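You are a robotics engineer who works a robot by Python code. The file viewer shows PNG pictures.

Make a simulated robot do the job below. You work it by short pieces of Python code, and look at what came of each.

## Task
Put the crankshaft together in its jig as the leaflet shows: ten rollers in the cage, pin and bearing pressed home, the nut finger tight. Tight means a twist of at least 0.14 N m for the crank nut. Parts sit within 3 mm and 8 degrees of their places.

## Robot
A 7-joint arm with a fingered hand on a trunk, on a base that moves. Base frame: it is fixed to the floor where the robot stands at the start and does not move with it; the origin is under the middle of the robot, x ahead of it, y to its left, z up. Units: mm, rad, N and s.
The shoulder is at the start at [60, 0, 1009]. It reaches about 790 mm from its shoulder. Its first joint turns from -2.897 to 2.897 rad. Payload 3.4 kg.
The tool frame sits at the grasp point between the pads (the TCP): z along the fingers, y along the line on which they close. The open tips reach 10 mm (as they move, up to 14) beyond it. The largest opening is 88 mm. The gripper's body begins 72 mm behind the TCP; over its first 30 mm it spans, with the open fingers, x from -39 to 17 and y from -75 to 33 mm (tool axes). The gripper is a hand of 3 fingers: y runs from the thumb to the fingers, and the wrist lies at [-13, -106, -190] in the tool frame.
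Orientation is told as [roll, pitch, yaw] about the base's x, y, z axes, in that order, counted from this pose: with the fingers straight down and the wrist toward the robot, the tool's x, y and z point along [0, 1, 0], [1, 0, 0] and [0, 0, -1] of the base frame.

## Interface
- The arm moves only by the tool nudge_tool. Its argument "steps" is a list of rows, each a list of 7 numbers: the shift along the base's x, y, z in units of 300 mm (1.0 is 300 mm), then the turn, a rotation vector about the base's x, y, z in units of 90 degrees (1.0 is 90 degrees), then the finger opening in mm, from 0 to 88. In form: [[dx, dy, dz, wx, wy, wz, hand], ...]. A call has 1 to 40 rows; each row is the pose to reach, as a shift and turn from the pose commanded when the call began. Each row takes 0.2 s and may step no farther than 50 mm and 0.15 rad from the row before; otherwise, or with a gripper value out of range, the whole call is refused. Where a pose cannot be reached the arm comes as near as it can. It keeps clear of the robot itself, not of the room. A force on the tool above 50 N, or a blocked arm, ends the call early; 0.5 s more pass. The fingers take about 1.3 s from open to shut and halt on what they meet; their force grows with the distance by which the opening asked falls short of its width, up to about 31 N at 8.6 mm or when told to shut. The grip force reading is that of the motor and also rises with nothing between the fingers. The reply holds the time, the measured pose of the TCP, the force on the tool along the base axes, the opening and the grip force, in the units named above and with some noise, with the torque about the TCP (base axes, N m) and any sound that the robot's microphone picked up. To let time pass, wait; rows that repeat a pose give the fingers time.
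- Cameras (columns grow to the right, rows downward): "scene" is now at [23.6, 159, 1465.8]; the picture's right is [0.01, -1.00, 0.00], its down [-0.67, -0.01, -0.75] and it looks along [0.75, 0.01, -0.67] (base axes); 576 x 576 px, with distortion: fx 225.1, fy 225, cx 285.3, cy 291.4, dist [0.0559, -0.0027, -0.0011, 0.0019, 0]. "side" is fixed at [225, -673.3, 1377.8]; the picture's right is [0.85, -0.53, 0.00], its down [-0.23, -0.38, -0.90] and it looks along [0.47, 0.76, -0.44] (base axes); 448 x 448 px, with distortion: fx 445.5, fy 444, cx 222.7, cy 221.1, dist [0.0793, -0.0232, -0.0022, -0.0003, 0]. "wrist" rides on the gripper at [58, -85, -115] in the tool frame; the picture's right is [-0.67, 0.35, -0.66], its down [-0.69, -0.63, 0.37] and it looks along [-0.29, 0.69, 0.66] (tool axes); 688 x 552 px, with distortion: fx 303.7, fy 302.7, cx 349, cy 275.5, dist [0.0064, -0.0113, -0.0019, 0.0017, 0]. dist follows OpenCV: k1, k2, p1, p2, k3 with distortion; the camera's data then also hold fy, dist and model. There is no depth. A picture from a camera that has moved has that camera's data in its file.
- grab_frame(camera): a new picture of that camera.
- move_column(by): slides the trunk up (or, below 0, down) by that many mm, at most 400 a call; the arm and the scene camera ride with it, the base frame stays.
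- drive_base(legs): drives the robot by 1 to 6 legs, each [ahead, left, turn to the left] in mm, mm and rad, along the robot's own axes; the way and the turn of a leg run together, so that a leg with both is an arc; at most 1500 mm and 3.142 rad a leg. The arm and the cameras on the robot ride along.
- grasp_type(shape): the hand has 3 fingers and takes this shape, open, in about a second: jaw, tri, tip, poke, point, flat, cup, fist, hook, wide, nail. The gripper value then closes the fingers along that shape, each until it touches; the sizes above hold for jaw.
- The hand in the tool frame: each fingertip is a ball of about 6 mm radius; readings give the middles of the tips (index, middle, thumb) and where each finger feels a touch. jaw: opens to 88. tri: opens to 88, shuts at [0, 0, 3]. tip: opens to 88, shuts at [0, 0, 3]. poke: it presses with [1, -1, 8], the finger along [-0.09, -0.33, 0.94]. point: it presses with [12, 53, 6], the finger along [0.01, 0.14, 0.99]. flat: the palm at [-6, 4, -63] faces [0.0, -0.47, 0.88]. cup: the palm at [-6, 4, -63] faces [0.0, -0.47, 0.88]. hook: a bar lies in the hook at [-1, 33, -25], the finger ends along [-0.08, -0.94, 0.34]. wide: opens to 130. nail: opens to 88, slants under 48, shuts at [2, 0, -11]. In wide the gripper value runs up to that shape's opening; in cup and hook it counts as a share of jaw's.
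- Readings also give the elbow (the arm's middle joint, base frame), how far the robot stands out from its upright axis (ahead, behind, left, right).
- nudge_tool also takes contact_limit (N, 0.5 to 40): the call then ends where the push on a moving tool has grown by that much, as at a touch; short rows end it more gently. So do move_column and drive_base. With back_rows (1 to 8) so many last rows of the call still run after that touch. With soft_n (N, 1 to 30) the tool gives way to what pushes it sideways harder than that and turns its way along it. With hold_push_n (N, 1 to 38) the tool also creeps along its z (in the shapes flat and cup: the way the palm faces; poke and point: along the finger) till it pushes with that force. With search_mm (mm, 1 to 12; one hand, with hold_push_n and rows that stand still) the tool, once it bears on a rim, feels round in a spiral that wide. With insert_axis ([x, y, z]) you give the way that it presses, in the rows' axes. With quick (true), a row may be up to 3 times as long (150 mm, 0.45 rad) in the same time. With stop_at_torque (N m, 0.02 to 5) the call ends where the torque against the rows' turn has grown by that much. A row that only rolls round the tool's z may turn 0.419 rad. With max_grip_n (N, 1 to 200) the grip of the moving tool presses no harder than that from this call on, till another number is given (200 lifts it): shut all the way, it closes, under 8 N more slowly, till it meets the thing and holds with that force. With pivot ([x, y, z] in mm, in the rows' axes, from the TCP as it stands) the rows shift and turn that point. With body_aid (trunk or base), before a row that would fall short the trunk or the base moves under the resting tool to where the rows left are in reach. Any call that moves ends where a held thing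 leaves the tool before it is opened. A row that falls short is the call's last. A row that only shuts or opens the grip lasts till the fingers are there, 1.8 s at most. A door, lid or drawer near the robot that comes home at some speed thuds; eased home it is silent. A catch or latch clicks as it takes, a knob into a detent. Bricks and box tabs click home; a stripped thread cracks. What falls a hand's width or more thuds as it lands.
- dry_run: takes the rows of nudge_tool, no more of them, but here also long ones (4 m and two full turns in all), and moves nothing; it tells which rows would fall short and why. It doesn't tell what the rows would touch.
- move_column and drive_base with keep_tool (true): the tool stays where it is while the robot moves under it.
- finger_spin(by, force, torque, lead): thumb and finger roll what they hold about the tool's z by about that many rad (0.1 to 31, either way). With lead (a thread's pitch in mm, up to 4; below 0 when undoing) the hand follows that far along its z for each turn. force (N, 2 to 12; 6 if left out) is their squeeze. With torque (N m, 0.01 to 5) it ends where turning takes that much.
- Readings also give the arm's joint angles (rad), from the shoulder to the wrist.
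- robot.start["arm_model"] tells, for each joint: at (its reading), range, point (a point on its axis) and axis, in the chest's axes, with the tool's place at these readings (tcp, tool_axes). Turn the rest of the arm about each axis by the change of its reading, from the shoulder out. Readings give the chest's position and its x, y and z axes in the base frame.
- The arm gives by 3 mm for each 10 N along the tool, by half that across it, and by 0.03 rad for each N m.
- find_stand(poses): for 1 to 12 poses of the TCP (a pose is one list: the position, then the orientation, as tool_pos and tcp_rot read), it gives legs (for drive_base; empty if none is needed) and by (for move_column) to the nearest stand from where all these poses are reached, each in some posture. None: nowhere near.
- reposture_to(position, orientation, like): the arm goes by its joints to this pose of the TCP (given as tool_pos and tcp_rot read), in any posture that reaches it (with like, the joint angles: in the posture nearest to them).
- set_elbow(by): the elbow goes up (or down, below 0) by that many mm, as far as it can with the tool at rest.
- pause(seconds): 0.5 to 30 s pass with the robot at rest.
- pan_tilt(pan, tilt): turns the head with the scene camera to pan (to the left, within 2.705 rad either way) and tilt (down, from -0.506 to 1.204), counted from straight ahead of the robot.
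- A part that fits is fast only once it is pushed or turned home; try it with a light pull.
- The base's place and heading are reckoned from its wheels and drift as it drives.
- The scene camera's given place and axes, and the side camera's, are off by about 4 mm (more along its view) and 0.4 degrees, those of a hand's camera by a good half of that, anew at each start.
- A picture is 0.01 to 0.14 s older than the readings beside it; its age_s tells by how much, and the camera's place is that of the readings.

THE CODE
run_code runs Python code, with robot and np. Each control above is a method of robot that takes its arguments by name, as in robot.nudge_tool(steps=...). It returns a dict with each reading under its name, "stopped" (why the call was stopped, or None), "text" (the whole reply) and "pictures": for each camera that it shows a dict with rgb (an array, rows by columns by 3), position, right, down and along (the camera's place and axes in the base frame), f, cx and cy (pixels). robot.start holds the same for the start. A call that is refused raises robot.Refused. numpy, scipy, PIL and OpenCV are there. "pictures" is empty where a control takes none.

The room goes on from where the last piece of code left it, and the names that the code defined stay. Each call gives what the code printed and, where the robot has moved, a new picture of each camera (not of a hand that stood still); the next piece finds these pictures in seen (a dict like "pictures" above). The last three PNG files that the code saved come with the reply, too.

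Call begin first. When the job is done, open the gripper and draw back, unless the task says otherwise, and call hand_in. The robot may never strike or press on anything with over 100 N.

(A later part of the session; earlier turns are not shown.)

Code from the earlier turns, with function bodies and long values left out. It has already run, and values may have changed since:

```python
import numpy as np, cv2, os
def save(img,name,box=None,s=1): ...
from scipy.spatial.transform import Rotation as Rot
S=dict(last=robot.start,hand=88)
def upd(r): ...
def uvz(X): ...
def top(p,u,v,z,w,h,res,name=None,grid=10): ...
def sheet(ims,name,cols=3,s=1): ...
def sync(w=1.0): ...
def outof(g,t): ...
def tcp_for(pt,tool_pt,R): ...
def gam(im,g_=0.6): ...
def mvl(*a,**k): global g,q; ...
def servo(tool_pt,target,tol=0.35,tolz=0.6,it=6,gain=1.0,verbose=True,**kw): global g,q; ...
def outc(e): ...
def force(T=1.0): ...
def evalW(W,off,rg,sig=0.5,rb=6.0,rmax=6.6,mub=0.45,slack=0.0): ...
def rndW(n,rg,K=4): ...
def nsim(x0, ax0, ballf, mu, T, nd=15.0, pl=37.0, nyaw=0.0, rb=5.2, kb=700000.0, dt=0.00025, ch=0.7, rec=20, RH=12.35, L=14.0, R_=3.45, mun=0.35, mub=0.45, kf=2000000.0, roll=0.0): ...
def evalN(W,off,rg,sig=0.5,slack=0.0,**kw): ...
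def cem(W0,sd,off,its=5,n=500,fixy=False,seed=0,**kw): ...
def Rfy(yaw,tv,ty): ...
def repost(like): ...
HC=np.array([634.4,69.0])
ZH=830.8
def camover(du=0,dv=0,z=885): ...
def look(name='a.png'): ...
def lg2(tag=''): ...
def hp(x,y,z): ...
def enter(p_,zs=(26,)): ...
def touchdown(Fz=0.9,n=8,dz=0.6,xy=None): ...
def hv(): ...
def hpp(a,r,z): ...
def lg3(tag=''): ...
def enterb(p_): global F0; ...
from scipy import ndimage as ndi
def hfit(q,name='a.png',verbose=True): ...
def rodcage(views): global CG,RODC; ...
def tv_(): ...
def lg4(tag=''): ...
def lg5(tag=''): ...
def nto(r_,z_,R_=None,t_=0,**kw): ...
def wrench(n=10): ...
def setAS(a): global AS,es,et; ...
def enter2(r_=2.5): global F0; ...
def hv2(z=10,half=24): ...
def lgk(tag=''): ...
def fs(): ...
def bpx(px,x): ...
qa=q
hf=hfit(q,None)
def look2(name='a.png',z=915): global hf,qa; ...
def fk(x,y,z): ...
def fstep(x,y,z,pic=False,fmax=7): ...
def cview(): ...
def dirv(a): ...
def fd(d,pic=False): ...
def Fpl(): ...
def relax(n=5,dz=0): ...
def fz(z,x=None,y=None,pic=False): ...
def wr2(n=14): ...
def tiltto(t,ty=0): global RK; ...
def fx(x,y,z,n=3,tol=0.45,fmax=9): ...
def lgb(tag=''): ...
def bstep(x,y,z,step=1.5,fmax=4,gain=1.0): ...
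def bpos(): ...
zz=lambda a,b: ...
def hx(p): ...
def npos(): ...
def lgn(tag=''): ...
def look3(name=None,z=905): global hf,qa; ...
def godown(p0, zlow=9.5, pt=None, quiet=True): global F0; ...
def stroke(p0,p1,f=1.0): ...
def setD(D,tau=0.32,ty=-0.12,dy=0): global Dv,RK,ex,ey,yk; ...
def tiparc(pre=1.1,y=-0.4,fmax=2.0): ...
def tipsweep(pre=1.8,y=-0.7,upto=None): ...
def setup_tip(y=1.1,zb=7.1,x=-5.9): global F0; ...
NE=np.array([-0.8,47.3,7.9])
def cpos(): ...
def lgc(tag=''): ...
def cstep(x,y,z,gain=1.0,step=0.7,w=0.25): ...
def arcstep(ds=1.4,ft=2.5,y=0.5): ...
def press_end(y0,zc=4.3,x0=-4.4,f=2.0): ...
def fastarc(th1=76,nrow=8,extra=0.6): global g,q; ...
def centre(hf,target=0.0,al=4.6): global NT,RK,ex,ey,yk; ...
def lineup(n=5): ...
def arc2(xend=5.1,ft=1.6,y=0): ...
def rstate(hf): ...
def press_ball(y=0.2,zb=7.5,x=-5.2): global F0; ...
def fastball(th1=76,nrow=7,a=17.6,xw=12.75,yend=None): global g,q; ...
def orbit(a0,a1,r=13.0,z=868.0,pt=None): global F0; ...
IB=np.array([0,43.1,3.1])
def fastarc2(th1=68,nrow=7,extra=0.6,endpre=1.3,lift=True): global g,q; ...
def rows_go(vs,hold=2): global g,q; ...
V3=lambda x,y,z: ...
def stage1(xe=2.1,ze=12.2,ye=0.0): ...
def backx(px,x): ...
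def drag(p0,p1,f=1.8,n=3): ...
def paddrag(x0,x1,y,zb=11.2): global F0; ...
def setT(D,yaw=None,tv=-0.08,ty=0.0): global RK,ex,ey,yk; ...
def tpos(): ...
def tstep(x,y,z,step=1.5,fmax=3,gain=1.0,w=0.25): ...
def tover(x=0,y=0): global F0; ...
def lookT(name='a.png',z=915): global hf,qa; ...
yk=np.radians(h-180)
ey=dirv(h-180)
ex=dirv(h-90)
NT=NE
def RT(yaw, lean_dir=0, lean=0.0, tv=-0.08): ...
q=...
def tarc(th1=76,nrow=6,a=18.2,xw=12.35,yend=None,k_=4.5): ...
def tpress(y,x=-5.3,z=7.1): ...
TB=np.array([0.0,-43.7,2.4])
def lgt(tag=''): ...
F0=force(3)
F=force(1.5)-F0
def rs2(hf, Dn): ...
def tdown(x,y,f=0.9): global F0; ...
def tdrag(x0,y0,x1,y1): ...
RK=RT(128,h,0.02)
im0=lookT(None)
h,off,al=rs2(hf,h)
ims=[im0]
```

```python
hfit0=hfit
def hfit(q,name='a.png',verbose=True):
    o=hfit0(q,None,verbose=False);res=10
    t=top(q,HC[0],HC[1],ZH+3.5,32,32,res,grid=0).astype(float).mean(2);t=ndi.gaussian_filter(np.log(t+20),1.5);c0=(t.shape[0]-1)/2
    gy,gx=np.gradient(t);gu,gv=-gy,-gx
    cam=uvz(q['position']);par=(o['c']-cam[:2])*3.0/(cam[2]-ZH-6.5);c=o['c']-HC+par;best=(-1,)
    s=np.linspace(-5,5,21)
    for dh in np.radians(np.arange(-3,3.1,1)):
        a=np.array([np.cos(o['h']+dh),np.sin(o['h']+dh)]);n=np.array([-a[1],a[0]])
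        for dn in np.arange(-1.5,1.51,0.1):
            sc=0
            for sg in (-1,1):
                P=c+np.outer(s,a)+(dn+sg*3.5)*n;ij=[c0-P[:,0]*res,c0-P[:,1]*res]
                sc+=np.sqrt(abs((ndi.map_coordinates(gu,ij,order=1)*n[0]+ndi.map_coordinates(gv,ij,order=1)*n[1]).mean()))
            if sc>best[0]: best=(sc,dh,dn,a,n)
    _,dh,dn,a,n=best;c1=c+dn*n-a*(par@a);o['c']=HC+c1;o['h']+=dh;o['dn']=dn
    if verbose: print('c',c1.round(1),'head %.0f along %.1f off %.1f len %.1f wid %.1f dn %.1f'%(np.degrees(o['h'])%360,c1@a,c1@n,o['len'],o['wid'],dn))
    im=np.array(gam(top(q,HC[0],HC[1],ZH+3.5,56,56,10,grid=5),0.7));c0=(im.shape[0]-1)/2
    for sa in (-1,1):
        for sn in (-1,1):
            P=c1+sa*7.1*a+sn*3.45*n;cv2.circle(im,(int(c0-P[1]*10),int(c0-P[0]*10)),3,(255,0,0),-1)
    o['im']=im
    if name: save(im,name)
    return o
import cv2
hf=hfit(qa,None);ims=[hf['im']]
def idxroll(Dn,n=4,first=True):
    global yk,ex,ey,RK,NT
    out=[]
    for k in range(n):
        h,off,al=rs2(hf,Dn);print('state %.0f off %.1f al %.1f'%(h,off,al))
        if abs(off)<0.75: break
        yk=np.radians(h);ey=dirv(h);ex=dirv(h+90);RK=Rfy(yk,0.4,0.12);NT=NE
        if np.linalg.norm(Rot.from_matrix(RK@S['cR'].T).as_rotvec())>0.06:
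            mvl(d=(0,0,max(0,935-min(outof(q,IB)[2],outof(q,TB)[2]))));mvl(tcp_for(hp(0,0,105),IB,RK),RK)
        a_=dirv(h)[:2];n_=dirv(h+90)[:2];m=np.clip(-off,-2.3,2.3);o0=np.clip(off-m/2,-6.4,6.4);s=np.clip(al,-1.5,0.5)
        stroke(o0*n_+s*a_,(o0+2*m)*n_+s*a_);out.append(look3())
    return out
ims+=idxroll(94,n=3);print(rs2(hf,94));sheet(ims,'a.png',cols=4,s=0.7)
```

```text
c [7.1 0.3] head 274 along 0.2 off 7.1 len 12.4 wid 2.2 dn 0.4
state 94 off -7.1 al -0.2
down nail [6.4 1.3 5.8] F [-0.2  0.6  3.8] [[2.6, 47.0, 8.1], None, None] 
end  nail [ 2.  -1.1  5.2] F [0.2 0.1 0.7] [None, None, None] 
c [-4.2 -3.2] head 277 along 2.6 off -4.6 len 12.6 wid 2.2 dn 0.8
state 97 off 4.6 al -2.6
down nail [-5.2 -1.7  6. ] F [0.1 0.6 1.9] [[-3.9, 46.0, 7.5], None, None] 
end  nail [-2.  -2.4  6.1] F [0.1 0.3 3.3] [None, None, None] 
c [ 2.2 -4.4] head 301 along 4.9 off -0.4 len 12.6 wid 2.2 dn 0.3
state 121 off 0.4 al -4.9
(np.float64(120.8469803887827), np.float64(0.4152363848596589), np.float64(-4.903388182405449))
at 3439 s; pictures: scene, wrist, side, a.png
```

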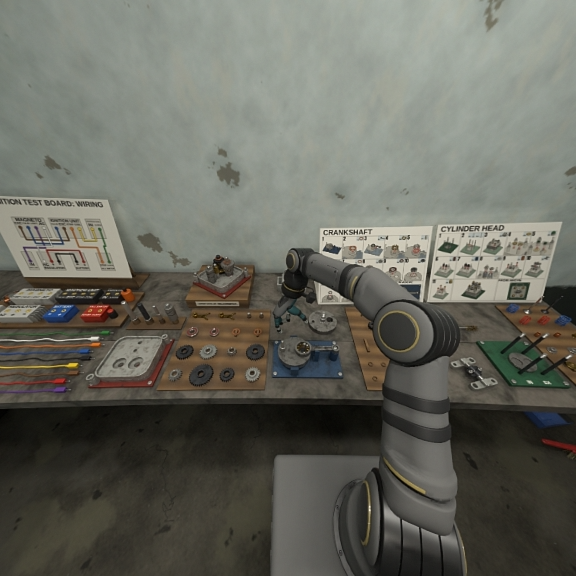

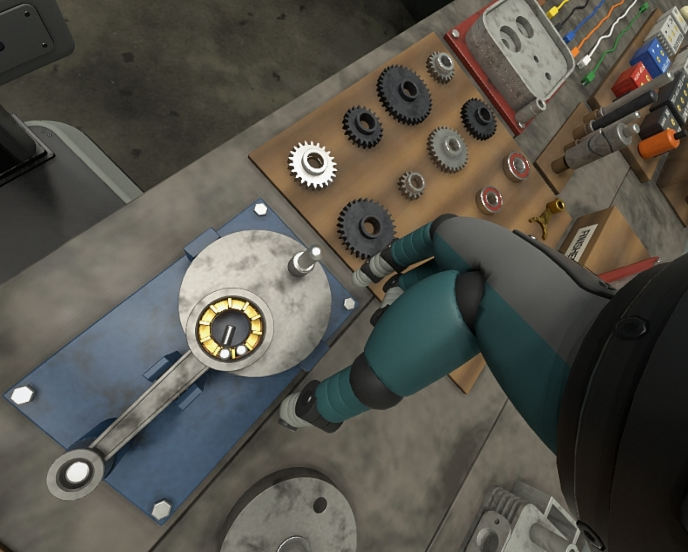

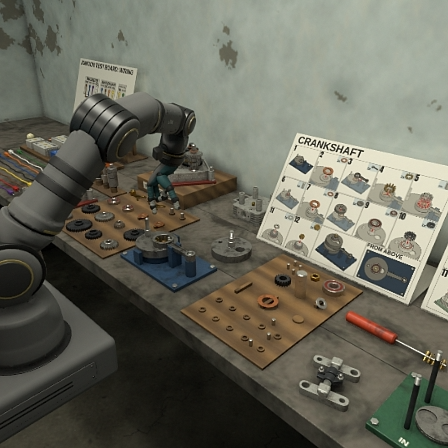

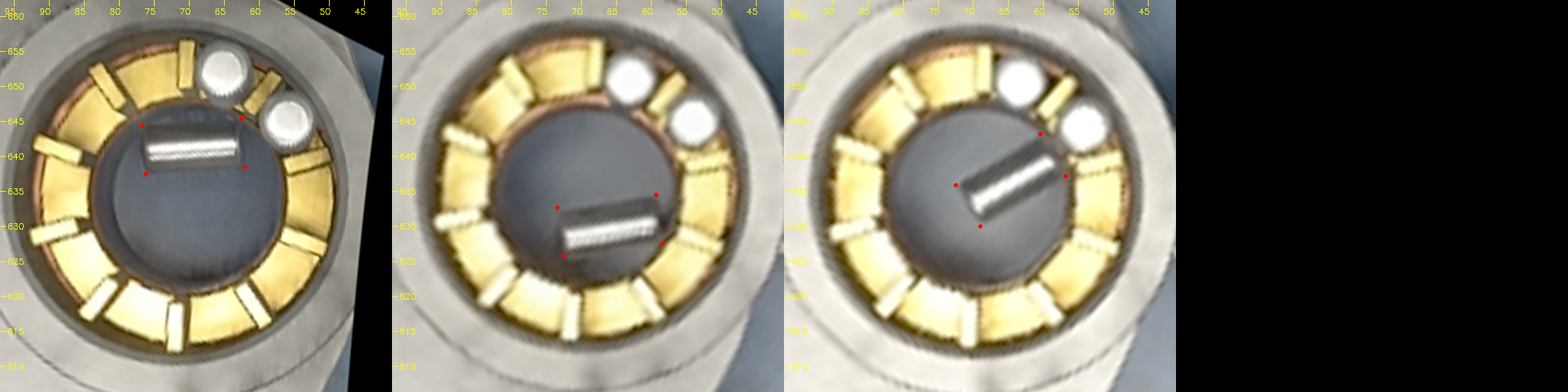

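```python
def tip_up(yo,fin=((2.2,17.0),(3.3,18.2),(4.0,19.5),(4.2,22.0))):
    global F0
    tover(-2,yo)
    mvl(d=fk(-3,yo,30)-outof(q,TB),step=4);mvl(d=fk(-4,yo,20)-outof(q,TB),step=3)
    servo(TB,fk(-5.0,yo,14.5),tol=0.4,tolz=0.8,it=4,gain=0.8,verbose=False);F0=force(2);lgt('set')
    for z in (10.5,8,6.6): tstep(-5.1,yo,z,step=1.5,gain=0.9,w=0.1)
    for x in (-4.3,-3.7,-3.2,-2.7,-2.2):
        tstep(x,yo,6.3,step=1,gain=0.85,w=0.0);F=fs()-F0
        if F@ex<-2.6 and tpos()[2]<6.9: break
    if F@ex>-2.0: print('no contact');return False
    dx=np.clip(tpos()[0]+3.3+(3.2+F@ex)*0.5,-1,1);print('dx',dx)
    for x,z in [(-3.4,8.2),(-3.1,10.2),(-2.4,11.8),(-1.8,13.1),(-1.0,14.2),(0.0,15.0),(0.9,15.7)]:
        b=tpos();rows_go([V3(x+dx-b[0],0.6*(yo*0.7-b[1]),z-b[2])],hold=3);lgt('up')
        if np.linalg.norm(fs()-F0)<0.55 and S['last'].get('touch',[None]*3)[2] is None: print('lost');return False
    b=tpos();rows_go([V3(x+dx-b[0],0,z-b[2]) for x,z in fin],hold=2);lgt('fin');return True
h,off,al=rs2(hf,-59);print(h,off,al);setT(h);RK=RT(-25,h,0.02)
mvl(d=(0,0,990-outof(q,IB)[2]));Rm=RT(30,0,0,tv=0.1);mvl(tcp_for(hp(0,0,150),TB,Rm),Rm);mvl(tcp_for(hp(0,0,110),TB,RK),RK);print(S['last']['joint angles'],q['nin'])
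im0=lookT(None);h,off,al=rs2(hf,h);print(h,off,al);setT(h);RK=RT(-25,h,0.02);mvl(d=(0,0,15))
ok=tip_up(off)
mvl(d=-2*ex+np.array([0,0,6]),step=3,hold=1)
im1=lookT(None);sheet([im0,im1],'a.png',cols=2);print(S['last']['joint angles'])
```

```text
-59.1530196112173 -0.41523638485966013 4.903388182405448
[0.269, 0.072, 0.675, 2.07, -0.92, 0.707, 1.471] 441
c [ 2.  -4.4] head 300 along 4.8 off -0.5 len 12.4 wid 2.1 dn 0.3
-60.220139205253105 -0.4512143785884922 4.79954984626237
over thumb x -1.8 y -0.3 z 46.4 | Fx 0.0 Fy 0.0 Fz 0.0   
set thumb x -4.9 y -0.8 z 15.1 | Fx 0.0 Fy 0.0 Fz 0.0   
 thumb x -6.2 y 0.2 z 11.1 | Fx 0.4 Fy -0.2 Fz 0.6 touch dx -1.4 dy -0.5 dz -3.2  
 thumb x -5.1 y -0.9 z 9.3 | Fx 0.0 Fy 0.3 Fz 0.4 touch dx -1.2 dy -2.0 dz -2.2  
 thumb x -5.4 y 0.1 z 6.8 | Fx 0.2 Fy -0.4 Fz 2.1 touch dx -2.2 dy -0.2 dz -0.5  
 thumb x -5.1 y -0.3 z 6.2 | Fx -0.8 Fy 0.3 Fz 0.3 touch dx 1.7 dy -1.5 dz -1.6  
 thumb x -4.1 y -0.3 z 6.1 | Fx -2.0 Fy 0.1 Fz 0.4 touch dx 0.5 dy -0.7 dz -0.2  
 thumb x -3.4 y -0.8 z 6.2 | Fx -2.9 Fy 0.5 Fz 1.4 touch dx 0.1 dy -0.2 dz -0.4  
dx -0.01401977482955985
up thumb x -2.2 y -1.4 z 8.8 | Fx -0.9 Fy 0.0 Fz 1.6 touch dx 2.7 dy -0.9 dz -2.5  
up thumb x -2.4 y -0.3 z 9.5 | Fx 0.2 Fy 0.2 Fz 0.5 touch dx -0.8 dy 0.5 dz -3.5  
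up thumb x -2.8 y -0.7 z 12.1 | Fx 0.1 Fy -0.1 Fz 0.3   
lost
c [ 3.  -3.3] head 302 along 4.4 off 0.8 len 12.4 wid 2.1 dn 0.3
[0.379, 0.133, 0.602, 2.105, -1.033, 0.548, 1.449]
at 3473 s; pictures: scene, wrist, side, a.png
```

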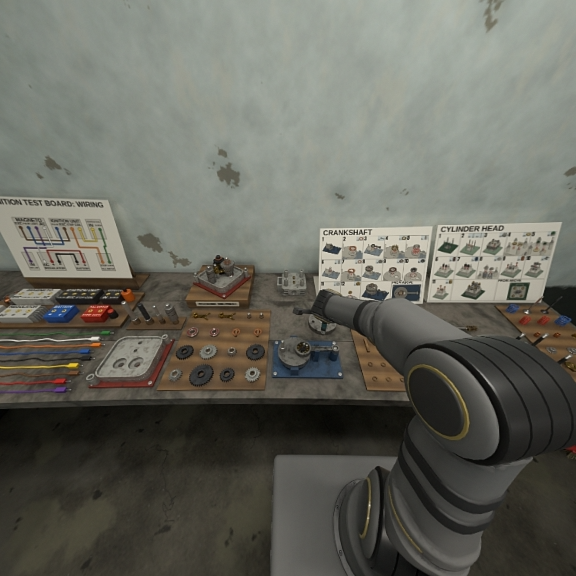

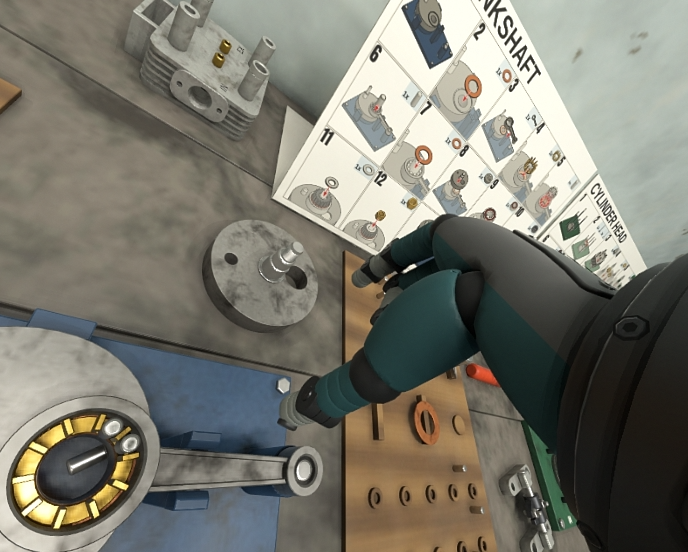

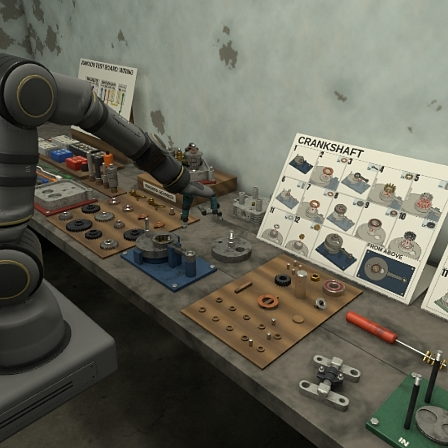

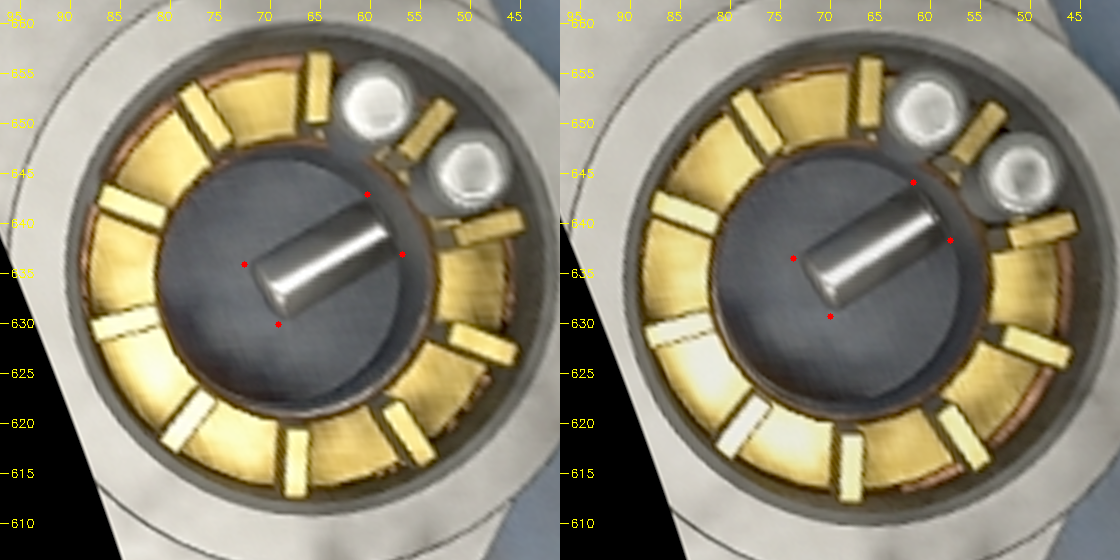

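```python
def tip_start(yo):
    global F0
    tover(-2,yo)
    mvl(d=fk(-3,yo,30)-outof(q,TB),step=4);mvl(d=fk(-4,yo,20)-outof(q,TB),step=3)
    servo(TB,fk(-5.0,yo,14.5),tol=0.4,tolz=0.8,it=4,gain=0.8,verbose=False);F0=force(2);lgt('set')
    for z in (10,7,5.6): tstep(-5.1,yo,z,step=1.5,gain=0.95,w=0.1)
    for i in range(3):
        if tpos()[2]<5.4: break
        tstep(-5.0,yo,4.9,step=1,gain=0.9,w=0.0)
    zf=tpos()[2]+0.1*max(0,(fs()-F0)[2])
    for x in (-4.3,-3.8,-3.3,-2.8,-2.3):
        tstep(x,yo,min(zf,5.4),step=1,gain=0.85,w=0.0);F=fs()-F0
        if F@ex<-2.3: break
    if F@ex>-1.8: print('no contact');return None
    return np.clip(tpos()[0]+3.3+(3.2+F@ex)*0.6,-1,1)
def tip_sweep(yo,dx,fin=((2.2,17.0),(3.3,18.2),(4.0,19.5),(4.2,22.0))):
    for x,z in [(-3.6,6.6),(-3.6,8.2),(-3.2,10.0),(-2.5,11.7),(-1.8,13.0),(-1.0,14.2),(0.0,15.0),(0.9,15.7)]:
        b=tpos();rows_go([V3((x+dx-b[0])*0.8,0.5*(yo*0.7-b[1]),z-b[2])],hold=3);lgt('up')
        if np.linalg.norm(fs()-F0)<0.55 and S['last'].get('touch',[None]*3)[2] is None: print('lost');return False
    b=tpos();rows_go([V3(x+dx-b[0],0,z-b[2]) for x,z in fin],hold=2);lgt('fin');return True
h,off,al=rs2(hf,-59);print(h,off,al);setT(h);RK=RT(-25,h,0.02);mvl(d=(0,0,15))
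dx=tip_start(off);print(dx)
if dx is not None: ok=tip_sweep(off,dx)
mvl(d=-2*ex+np.array([0,0,6]),step=3,hold=1)
im1=lookT()
```

```text
-57.51525632823822 0.7889919111681192 4.394734659127202
over thumb x -2.3 y 0.7 z 45.0 | Fx 0.0 Fy 0.0 Fz 0.0   
set thumb x -4.7 y 0.5 z 14.9 | Fx 0.0 Fy 0.0 Fz 0.0   
 thumb x -5.3 y 1.1 z 10.7 | Fx -0.4 Fy 0.1 Fz 0.5   
 thumb x -5.7 y 1.0 z 7.6 | Fx -0.2 Fy 0.2 Fz 1.8 touch dx -0.3 dy -1.5 dz -1.1  
 thumb x -4.5 y 0.8 z 5.2 | Fx -1.5 Fy -0.0 Fz 0.7 touch dx 1.4 dy -0.1 dz -0.8  
 thumb x -5.0 y 0.5 z 5.3 | Fx -2.1 Fy 0.3 Fz 0.5 touch dx 0.6 dy 1.0 dz -0.6  
 thumb x -4.0 y 0.6 z 5.1 | Fx -3.0 Fy 0.5 Fz 0.5 touch dx 1.9 dy -0.4 dz 0.2  
-0.5650503933478787
up thumb x -4.1 y 0.8 z 7.4 | Fx -2.5 Fy 0.1 Fz 0.8 touch dx 1.8 dy -0.3 dz -1.6  
up thumb x -3.7 y 0.8 z 7.4 | Fx -2.0 Fy -0.2 Fz 1.0 touch dx 1.1 dy 0.5 dz -1.9  
up thumb x -3.4 y 0.3 z 10.1 | Fx -0.1 Fy 0.1 Fz 0.1   
lost
c [ 0.9 -4.5] head 299 along 4.4 off -1.3 len 12.6 wid 2.1 dn 0.4
at 3501 s; pictures: scene, wrist, side, a.png
```

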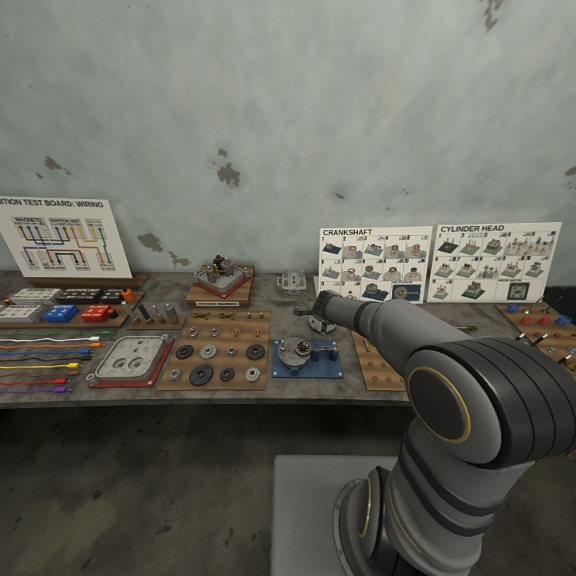

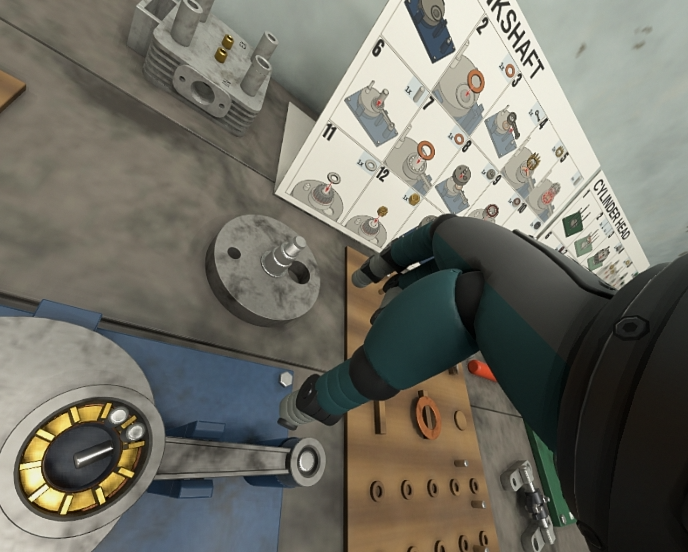

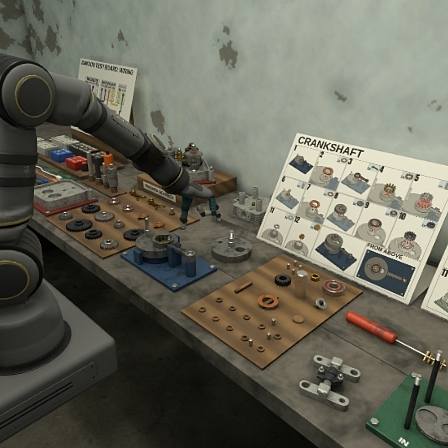

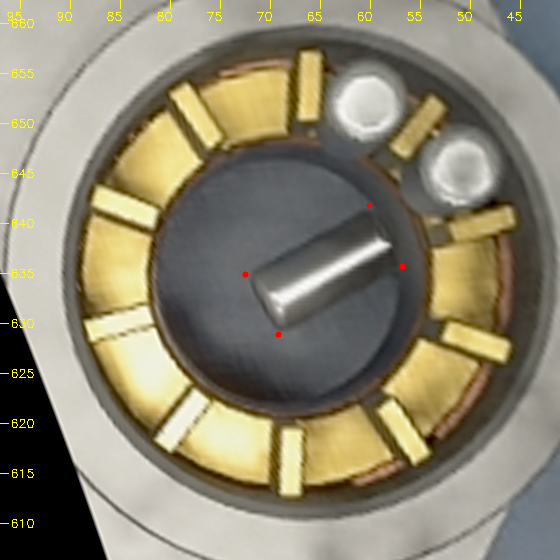

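```python
def tip_sweep(yo,dx,fin=((2.2,17.0),(3.3,18.2),(4.0,19.5),(4.2,22.0))):
    b=tpos();rows_go([V3(x+dx-b[0],(yo*0.6-b[1])*k/3,z-b[2]) for k,(x,z) in enumerate([(-3.5,8.0),(-2.9,10.7),(-2.0,12.4),(-1.1,13.7)])],hold=3);lgt('s1')
    if np.linalg.norm(fs()-F0)<0.6: print('lost');return False
    F=fs()-F0;b=tpos();f=np.hypot(F@ex,F[2]);n=np.array([-0.65,0.76]);o=(b[[0,2]]-np.array([-1.25+dx,14.2]))@n+np.clip((f-1.6)*0.6,-0.6,1.2);print('normal offset',o)
    P=[(0.0,15.0),(0.9,15.7)]+list(fin)
    rows_go([V3(x+dx+o*n[0]*0.5-b[0],0.5*(0-b[1]),z+o*0.9-b[2]) for x,z in P],hold=2);lgt('fin');return True
h,off,al=rs2(hf,-59);print(h,off,al);setT(h);RK=RT(-36,h,0.02);mvl(d=(0,0,15))
dx=tip_start(off+0.2);print(dx)
if dx is not None: ok=tip_sweep(off,dx)
mvl(d=-2*ex+np.array([0,0,6]),step=3,hold=1)
im1=lookT()
```

```text
-61.26917561772228 -1.3241265925471122 4.36163244277607
over thumb x -2.1 y -1.1 z 44.6 | Fx 0.0 Fy 0.0 Fz 0.0   
set thumb x -4.6 y -1.3 z 14.1 | Fx 0.0 Fy 0.0 Fz 0.0   
 thumb x -5.2 y -1.9 z 10.4 | Fx 0.4 Fy 0.2 Fz 0.7 touch dx 2.1 dy -0.2 dz -4.0  
 thumb x -4.8 y -0.4 z 6.7 | Fx -0.3 Fy 0.2 Fz 0.5 touch dx 2.2 dy 0.2 dz -1.4  
 thumb x -5.3 y -1.7 z 5.5 | Fx -0.8 Fy 0.3 Fz 0.6 touch dx 1.9 dy -0.1 dz -0.3  
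 thumb x -4.8 y -0.9 z 5.4 | Fx -1.2 Fy -0.1 Fz 0.7 touch dx -0.4 dy -1.4 dz -1.7  
 thumb x -4.7 y -0.9 z 5.4 | Fx -1.2 Fy -0.4 Fz 0.9 touch dx 1.4 dy 0.4 dz -0.9  
 thumb x -4.9 y -1.1 z 5.4 | Fx -1.9 Fy -0.4 Fz 1.0 touch dx -1.0 dy 0.8 dz -2.3  
 thumb x -3.9 y -1.2 z 5.2 | Fx -2.5 Fy -0.1 Fz 0.8 touch dx 0.7 dy 1.4 dz -0.8  
-0.18953954860054728
s1 thumb x -1.8 y -0.5 z 13.7 | Fx -1.4 Fy 0.2 Fz 1.2 touch dx 2.2 dy 1.8 dz -1.3  
normal offset 0.014441369298840545
fin thumb x 4.6 y -1.1 z 21.4 | Fx -0.2 Fy -0.0 Fz -0.1   
c [ 3.5 -8.5] head 334 along 6.9 off -6.2 len 4.7 wid 3.5 dn 0.2
at 3530 s; pictures: scene, wrist, side, a.png
```

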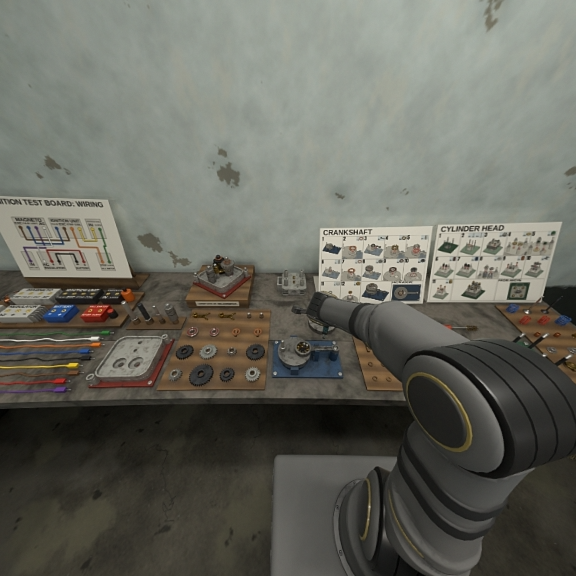

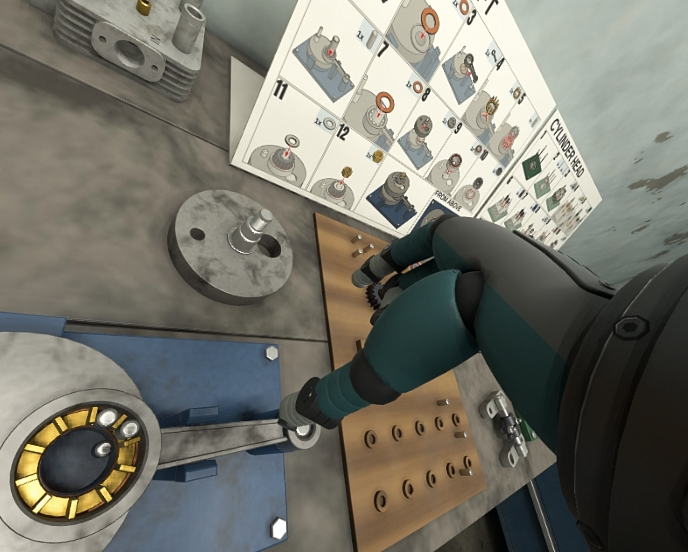

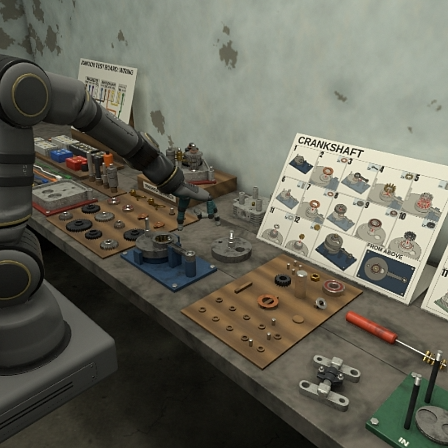

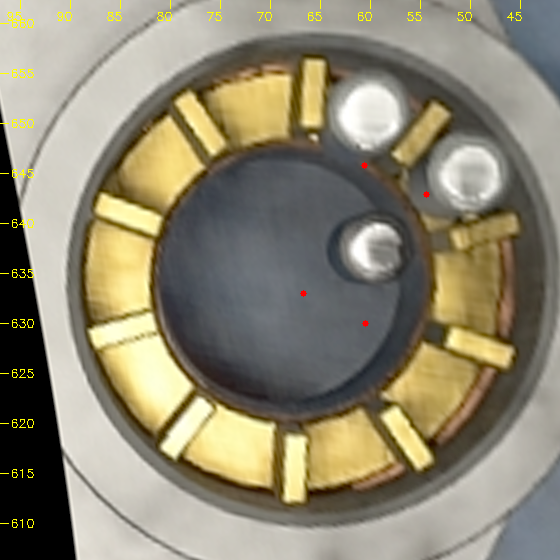

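```python
views=[]
Rv=Rfy(np.radians(-25),0.25,0.0)
mvl(d=(0,0,20));mvl(tcp_for(hp(0,0,110),TB,Rv),Rv)
for du,dv in [(0,25),(0,-25),(-25,0),(25,0)]:
    cam=uvz(q['position']);zl=min(outof(q,TB)[2],outof(q,IB)[2])
    mvl(d=(HC[0]+du-cam[0],HC[1]+dv-cam[1],880-zl),step=20,hold=4);views.append(q);print(uvz(q['position']),q['nin'],S['last']['stopped'])
ims=[gam(top(v_,HC[0],HC[1],ZH+21,44,44,16,grid=5),0.75) for v_ in views]
for im in ims:
    c0=(im.shape[0]-1)/2
    for a in range(0,360,10): cv2.circle(im,(int(round(c0-12.35*16*np.sin(np.radians(a)))),int(round(c0-12.35*16*np.cos(np.radians(a))))),1,(0,255,0),-1)
sheet(ims,'a.png',cols=2)
```

```text
[ 634.07   94.6  1027.28] 397 None
[ 634.24   42.16 1026.43] 311 None
[ 610.07   68.84 1027.1 ] 404 None
[ 659.57   67.95 1026.5 ] 292 None
at 3538 s; pictures: scene, wrist, side, a.png
```

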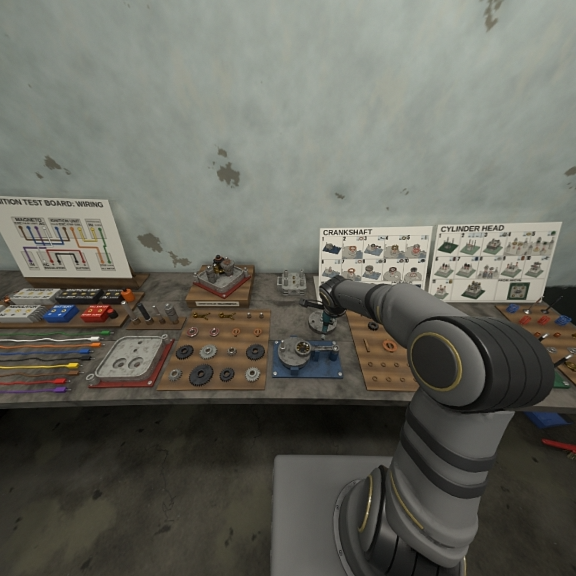

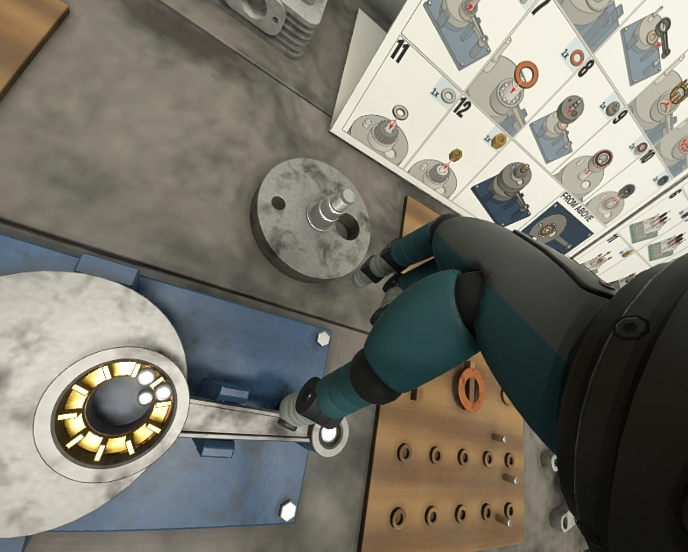

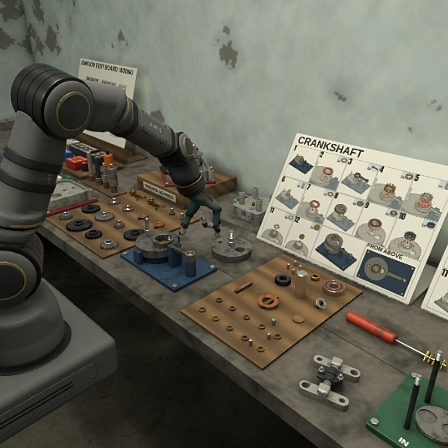

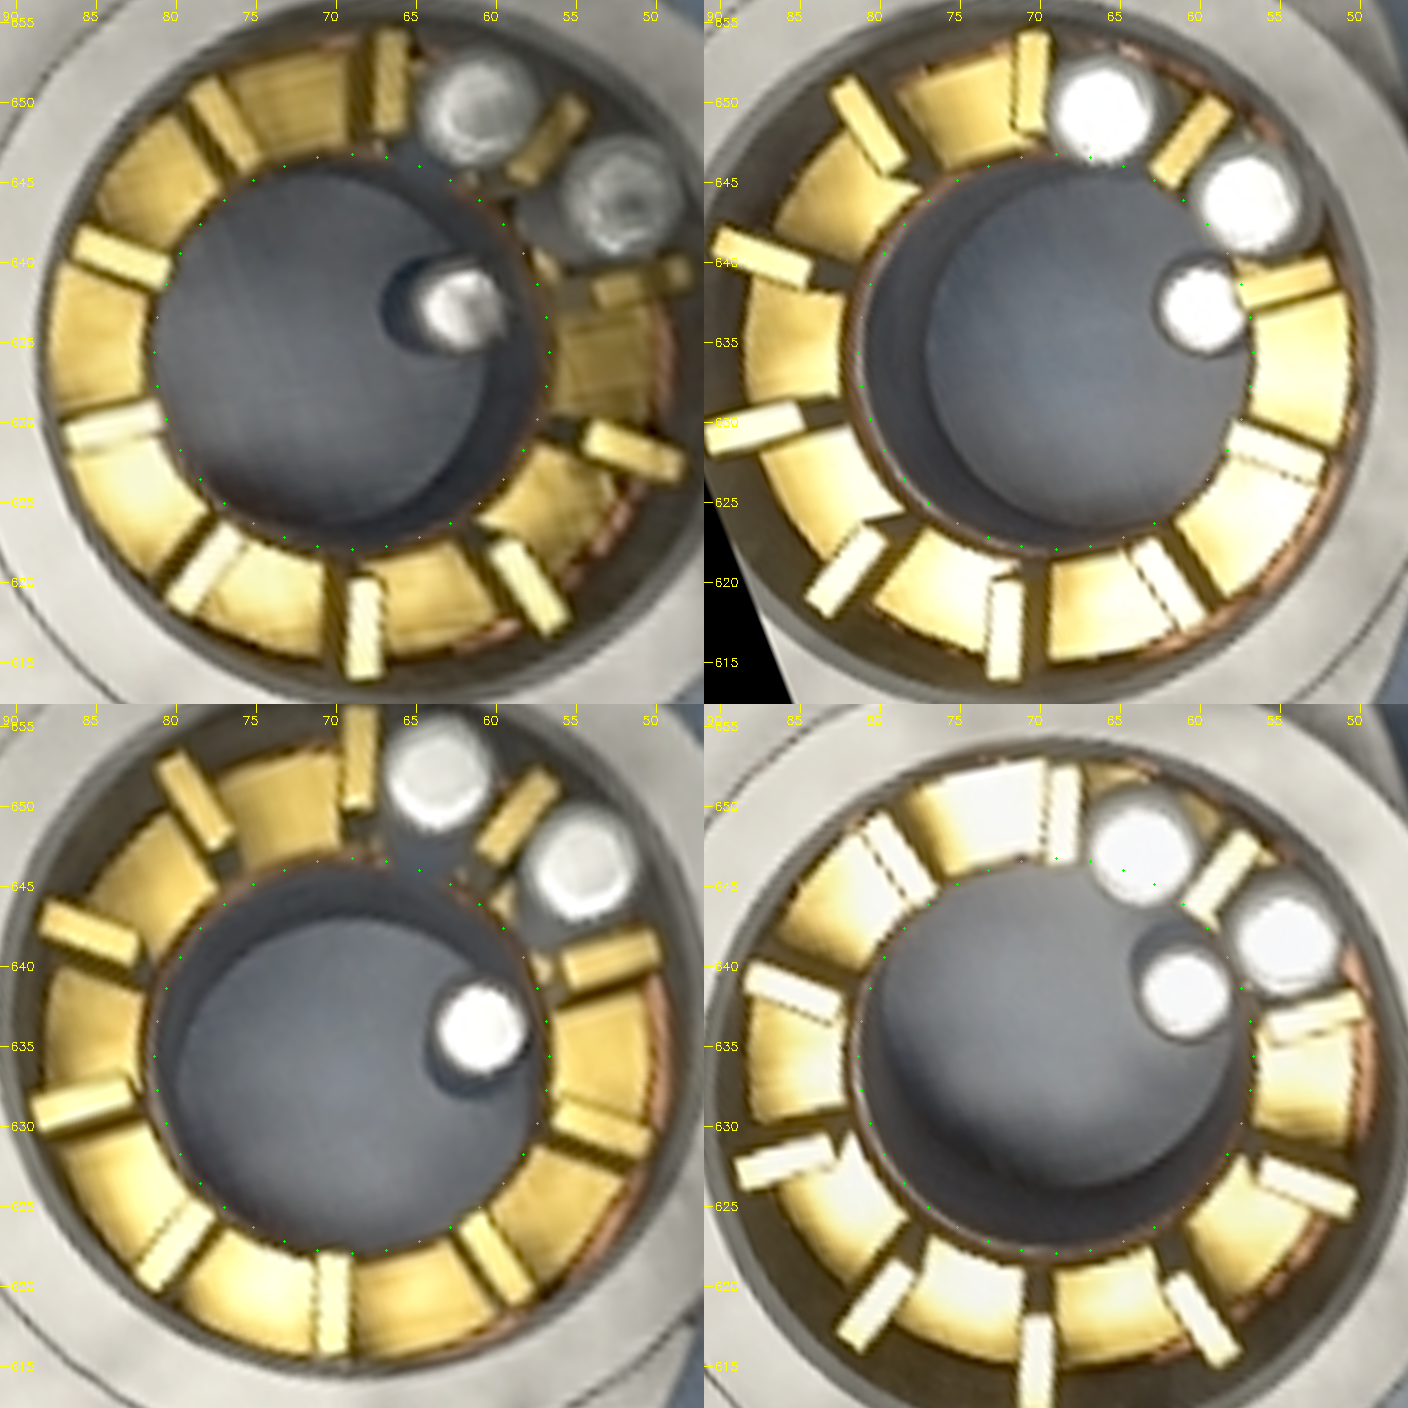

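```python
def standfit(q,zt=14.3):
    res=10;t=top(q,HC[0],HC[1],ZH+zt,30,30,res,grid=0).astype(float);c0=(t.shape[0]-1)/2;yy,xx=np.mgrid[:t.shape[0],:t.shape[1]];U=(c0-yy)/res;V=(c0-xx)/res
    w=t.min(2);m=np.hypot(U,V)<12;sm=ndi.uniform_filter(w*m,35);sm[np.hypot(U,V)>9.6]=0;i=np.unravel_index(sm.argmax(),sm.shape)
    k=(np.hypot(U-U[i],V-V[i])<3.6)&m;k&=w>0.5*(np.median(w[m])+w[k].max());c=np.array([U[k].mean(),V[k].mean()])
    print('standing at',c.round(1),'ang %.0f r %.1f area %.1f'%(np.degrees(np.arctan2(c[1],c[0])),np.hypot(*c),k.sum()/100));return c
for v_ in views: standfit(v_)
def torbit(a0,a1,r=4.8,z=7.2):
    global F0
    p=lambda a,r_,z_: hp(r_*np.cos(np.radians(a)),r_*np.sin(np.radians(a)),z_)
    mvl(tcp_for(p(a0,2,62),TB,RK),RK);mvl(d=p(a0,3,46)-outof(q,TB),step=8);servo(TB,p(a0,3,45),tol=0.7,tolz=2,it=3,verbose=False);F0=force(1.0)
    mvl(d=p(a0,4,24)-outof(q,TB),step=4);servo(TB,p(a0,4.5,22),tol=0.6,tolz=2,it=3,verbose=False);lgt()
    mvl(d=p(a0,4.5,z+0.5)-outof(q,TB),step=2);lgt()
    n=int(np.ceil(abs(a1-a0)/35))
    for k in range(n):
        A=np.linspace(a0+(a1-a0)*k/n,a0+(a1-a0)*(k+1)/n,6)[1:];c=outof(q,TB);rows_go([p(a,r,z)-c for a in A],hold=2);lgt('orb %.0f'%A[-1])
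    mvl(d=p(a1+np.sign(a0-a1)*45,4.2,z)-outof(q,TB),step=1);mvl(d=(0,0,15),step=3)
mvl(d=(0,0,60));Rm=RT(50,0,0,tv=0.1);mvl(tcp_for(hp(0,0,150),TB,Rm),Rm)
setT(180);RK=RT(122,180,0.0);mvl(tcp_for(hp(0,0,110),TB,RK),RK);print(S['last']['joint angles'],q['nin'])
torbit(60,-55)
lookT();standfit(qa)
```

```text
standing at [ 3.  -7.4] ang -68 r 8.0 area 9.7
standing at [ 2.8 -8.6] ang -72 r 9.0 area 19.5
standing at [ 2.6 -8.4] ang -73 r 8.8 area 20.9
standing at [ 3.1 -8.4] ang -70 r 8.9 area 20.7
[0.78, 0.902, 1.349, 1.587, -0.15, 1.363, -1.613] 149
 thumb x -2.1 y -3.6 z 22.0 | Fx -0.3 Fy 0.5 Fz -0.3   
 thumb x -2.8 y -3.8 z 6.3 | Fx -0.0 Fy 0.1 Fz -0.0   
orb 31 thumb x -3.8 y -2.1 z 7.8 | Fx -0.2 Fy 0.2 Fz 0.0   
orb 2 thumb x -5.4 y -1.0 z 7.6 | Fx 0.2 Fy -0.2 Fz -0.0   
orb -26 thumb x -4.1 y 1.5 z 7.4 | Fx -0.0 Fy -0.2 Fz 0.4   
orb -55 thumb x -2.1 y 4.6 z 6.6 | Fx -0.3 Fy 0.2 Fz 0.1   
c [-8.4 -5.1] head 255 along 7.0 off -6.8 len 5.4 wid 5.2 dn -1.1
standing at [-7.1 -5.7] ang -141 r 9.1 area 19.2
at 3565 s; pictures: scene, wrist, side, a.png
```

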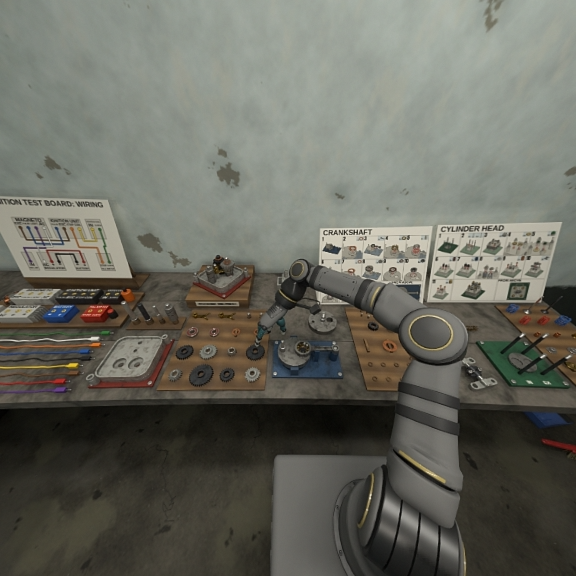

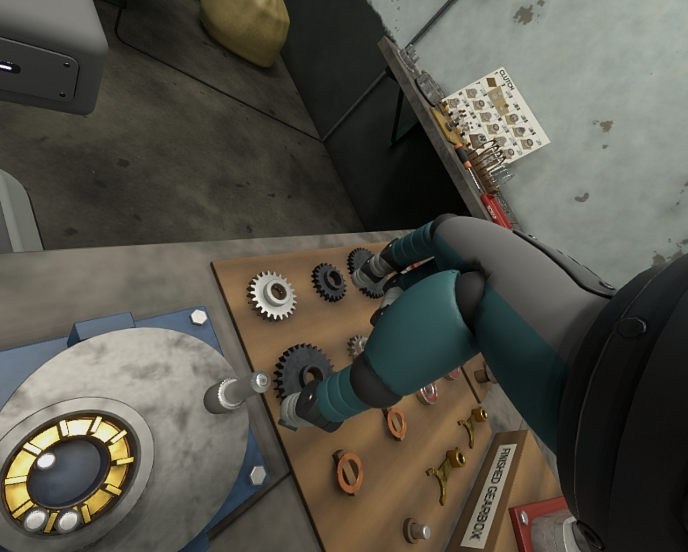

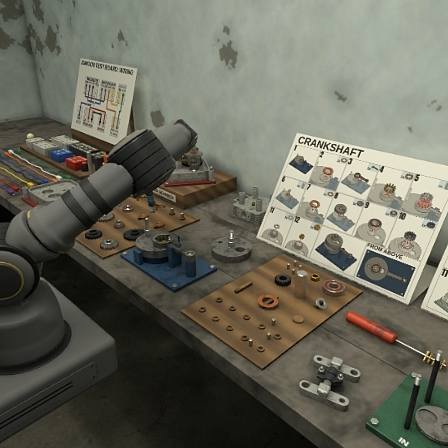

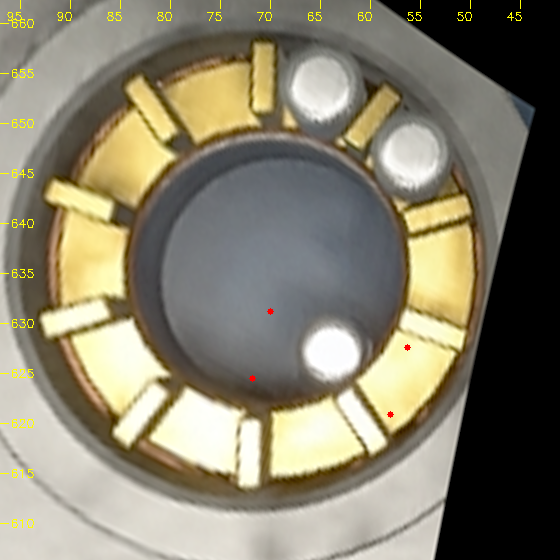

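```python
print(S['last']['elbow'],S['last']['joint angles'])
mvl(d=(0,0,60));r=upd(robot.set_elbow(by=120));sync();print(r['elbow'],r['joint angles']);mvl(tcp_for(hp(0,0,110),TB,RK),RK)
torbit(-15,-118)
setT(162)
tstep(0,0,23.5);
for x in (4,5.5,6.3,7.0,7.7):
    if not tstep(x,0,23.3,fmax=1.3): break
tstep(1,0,25)
lookT();standfit(qa);print(S['last']['elbow'],S['last']['joint angles'])
```

```text
[475.6, -17.4, 1143.7] [0.534, 0.976, 1.253, 1.47, -0.187, 1.279, -1.543]
[411.8, 58.4, 1216.7] [0.065, 0.532, 0.431, 1.367, 0.496, 1.478, -1.888]
 thumb x -4.2 y 0.7 z 22.3 | Fx 0.1 Fy -0.2 Fz -0.2   
 thumb x -3.9 y 1.4 z 7.7 | Fx -0.0 Fy 0.4 Fz -0.5   
orb -49 thumb x -3.6 y 3.1 z 7.0 | Fx 0.2 Fy -0.0 Fz 0.1   
orb -84 thumb x -1.0 y 5.2 z 7.0 | Fx -0.1 Fy -0.3 Fz 0.3   
orb -118 thumb x 2.2 y 4.4 z 7.4 | Fx -0.3 Fy -0.3 Fz 0.6   
 thumb x -0.0 y -0.1 z 23.9 | Fx -0.1 Fy -0.1 Fz 0.3   
 thumb x 3.8 y -0.2 z 22.8 | Fx -0.2 Fy 0.1 Fz 0.1   
 thumb x 6.2 y 0.0 z 23.3 | Fx -0.0 Fy -0.1 Fz 0.2   
 thumb x 6.3 y 0.0 z 23.3 | Fx -0.0 Fy -0.2 Fz 0.0   
 thumb x 6.3 y 0.0 z 23.3 | Fx -0.1 Fy -0.2 Fz -0.0   
 thumb x 7.2 y -0.1 z 22.8 | Fx -0.5 Fy 0.3 Fz 0.6 touch dx 5.7 dy -0.5 dz -1.1  
 thumb x 1.7 y -0.1 z 25.2 | Fx -0.0 Fy -0.3 Fz 0.4   
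c [-10.5   4.1] head 244 along 0.9 off -11.2 len 5.3 wid 4.7 dn -1.5
standing at [-8.7  2.6] ang 163 r 9.1 area 19.3
[429.1, 58.7, 1202.1] [0.082, 0.609, 0.443, 1.463, 0.461, 1.337, -1.972]
at 3597 s; pictures: scene, wrist, side, a.png
```

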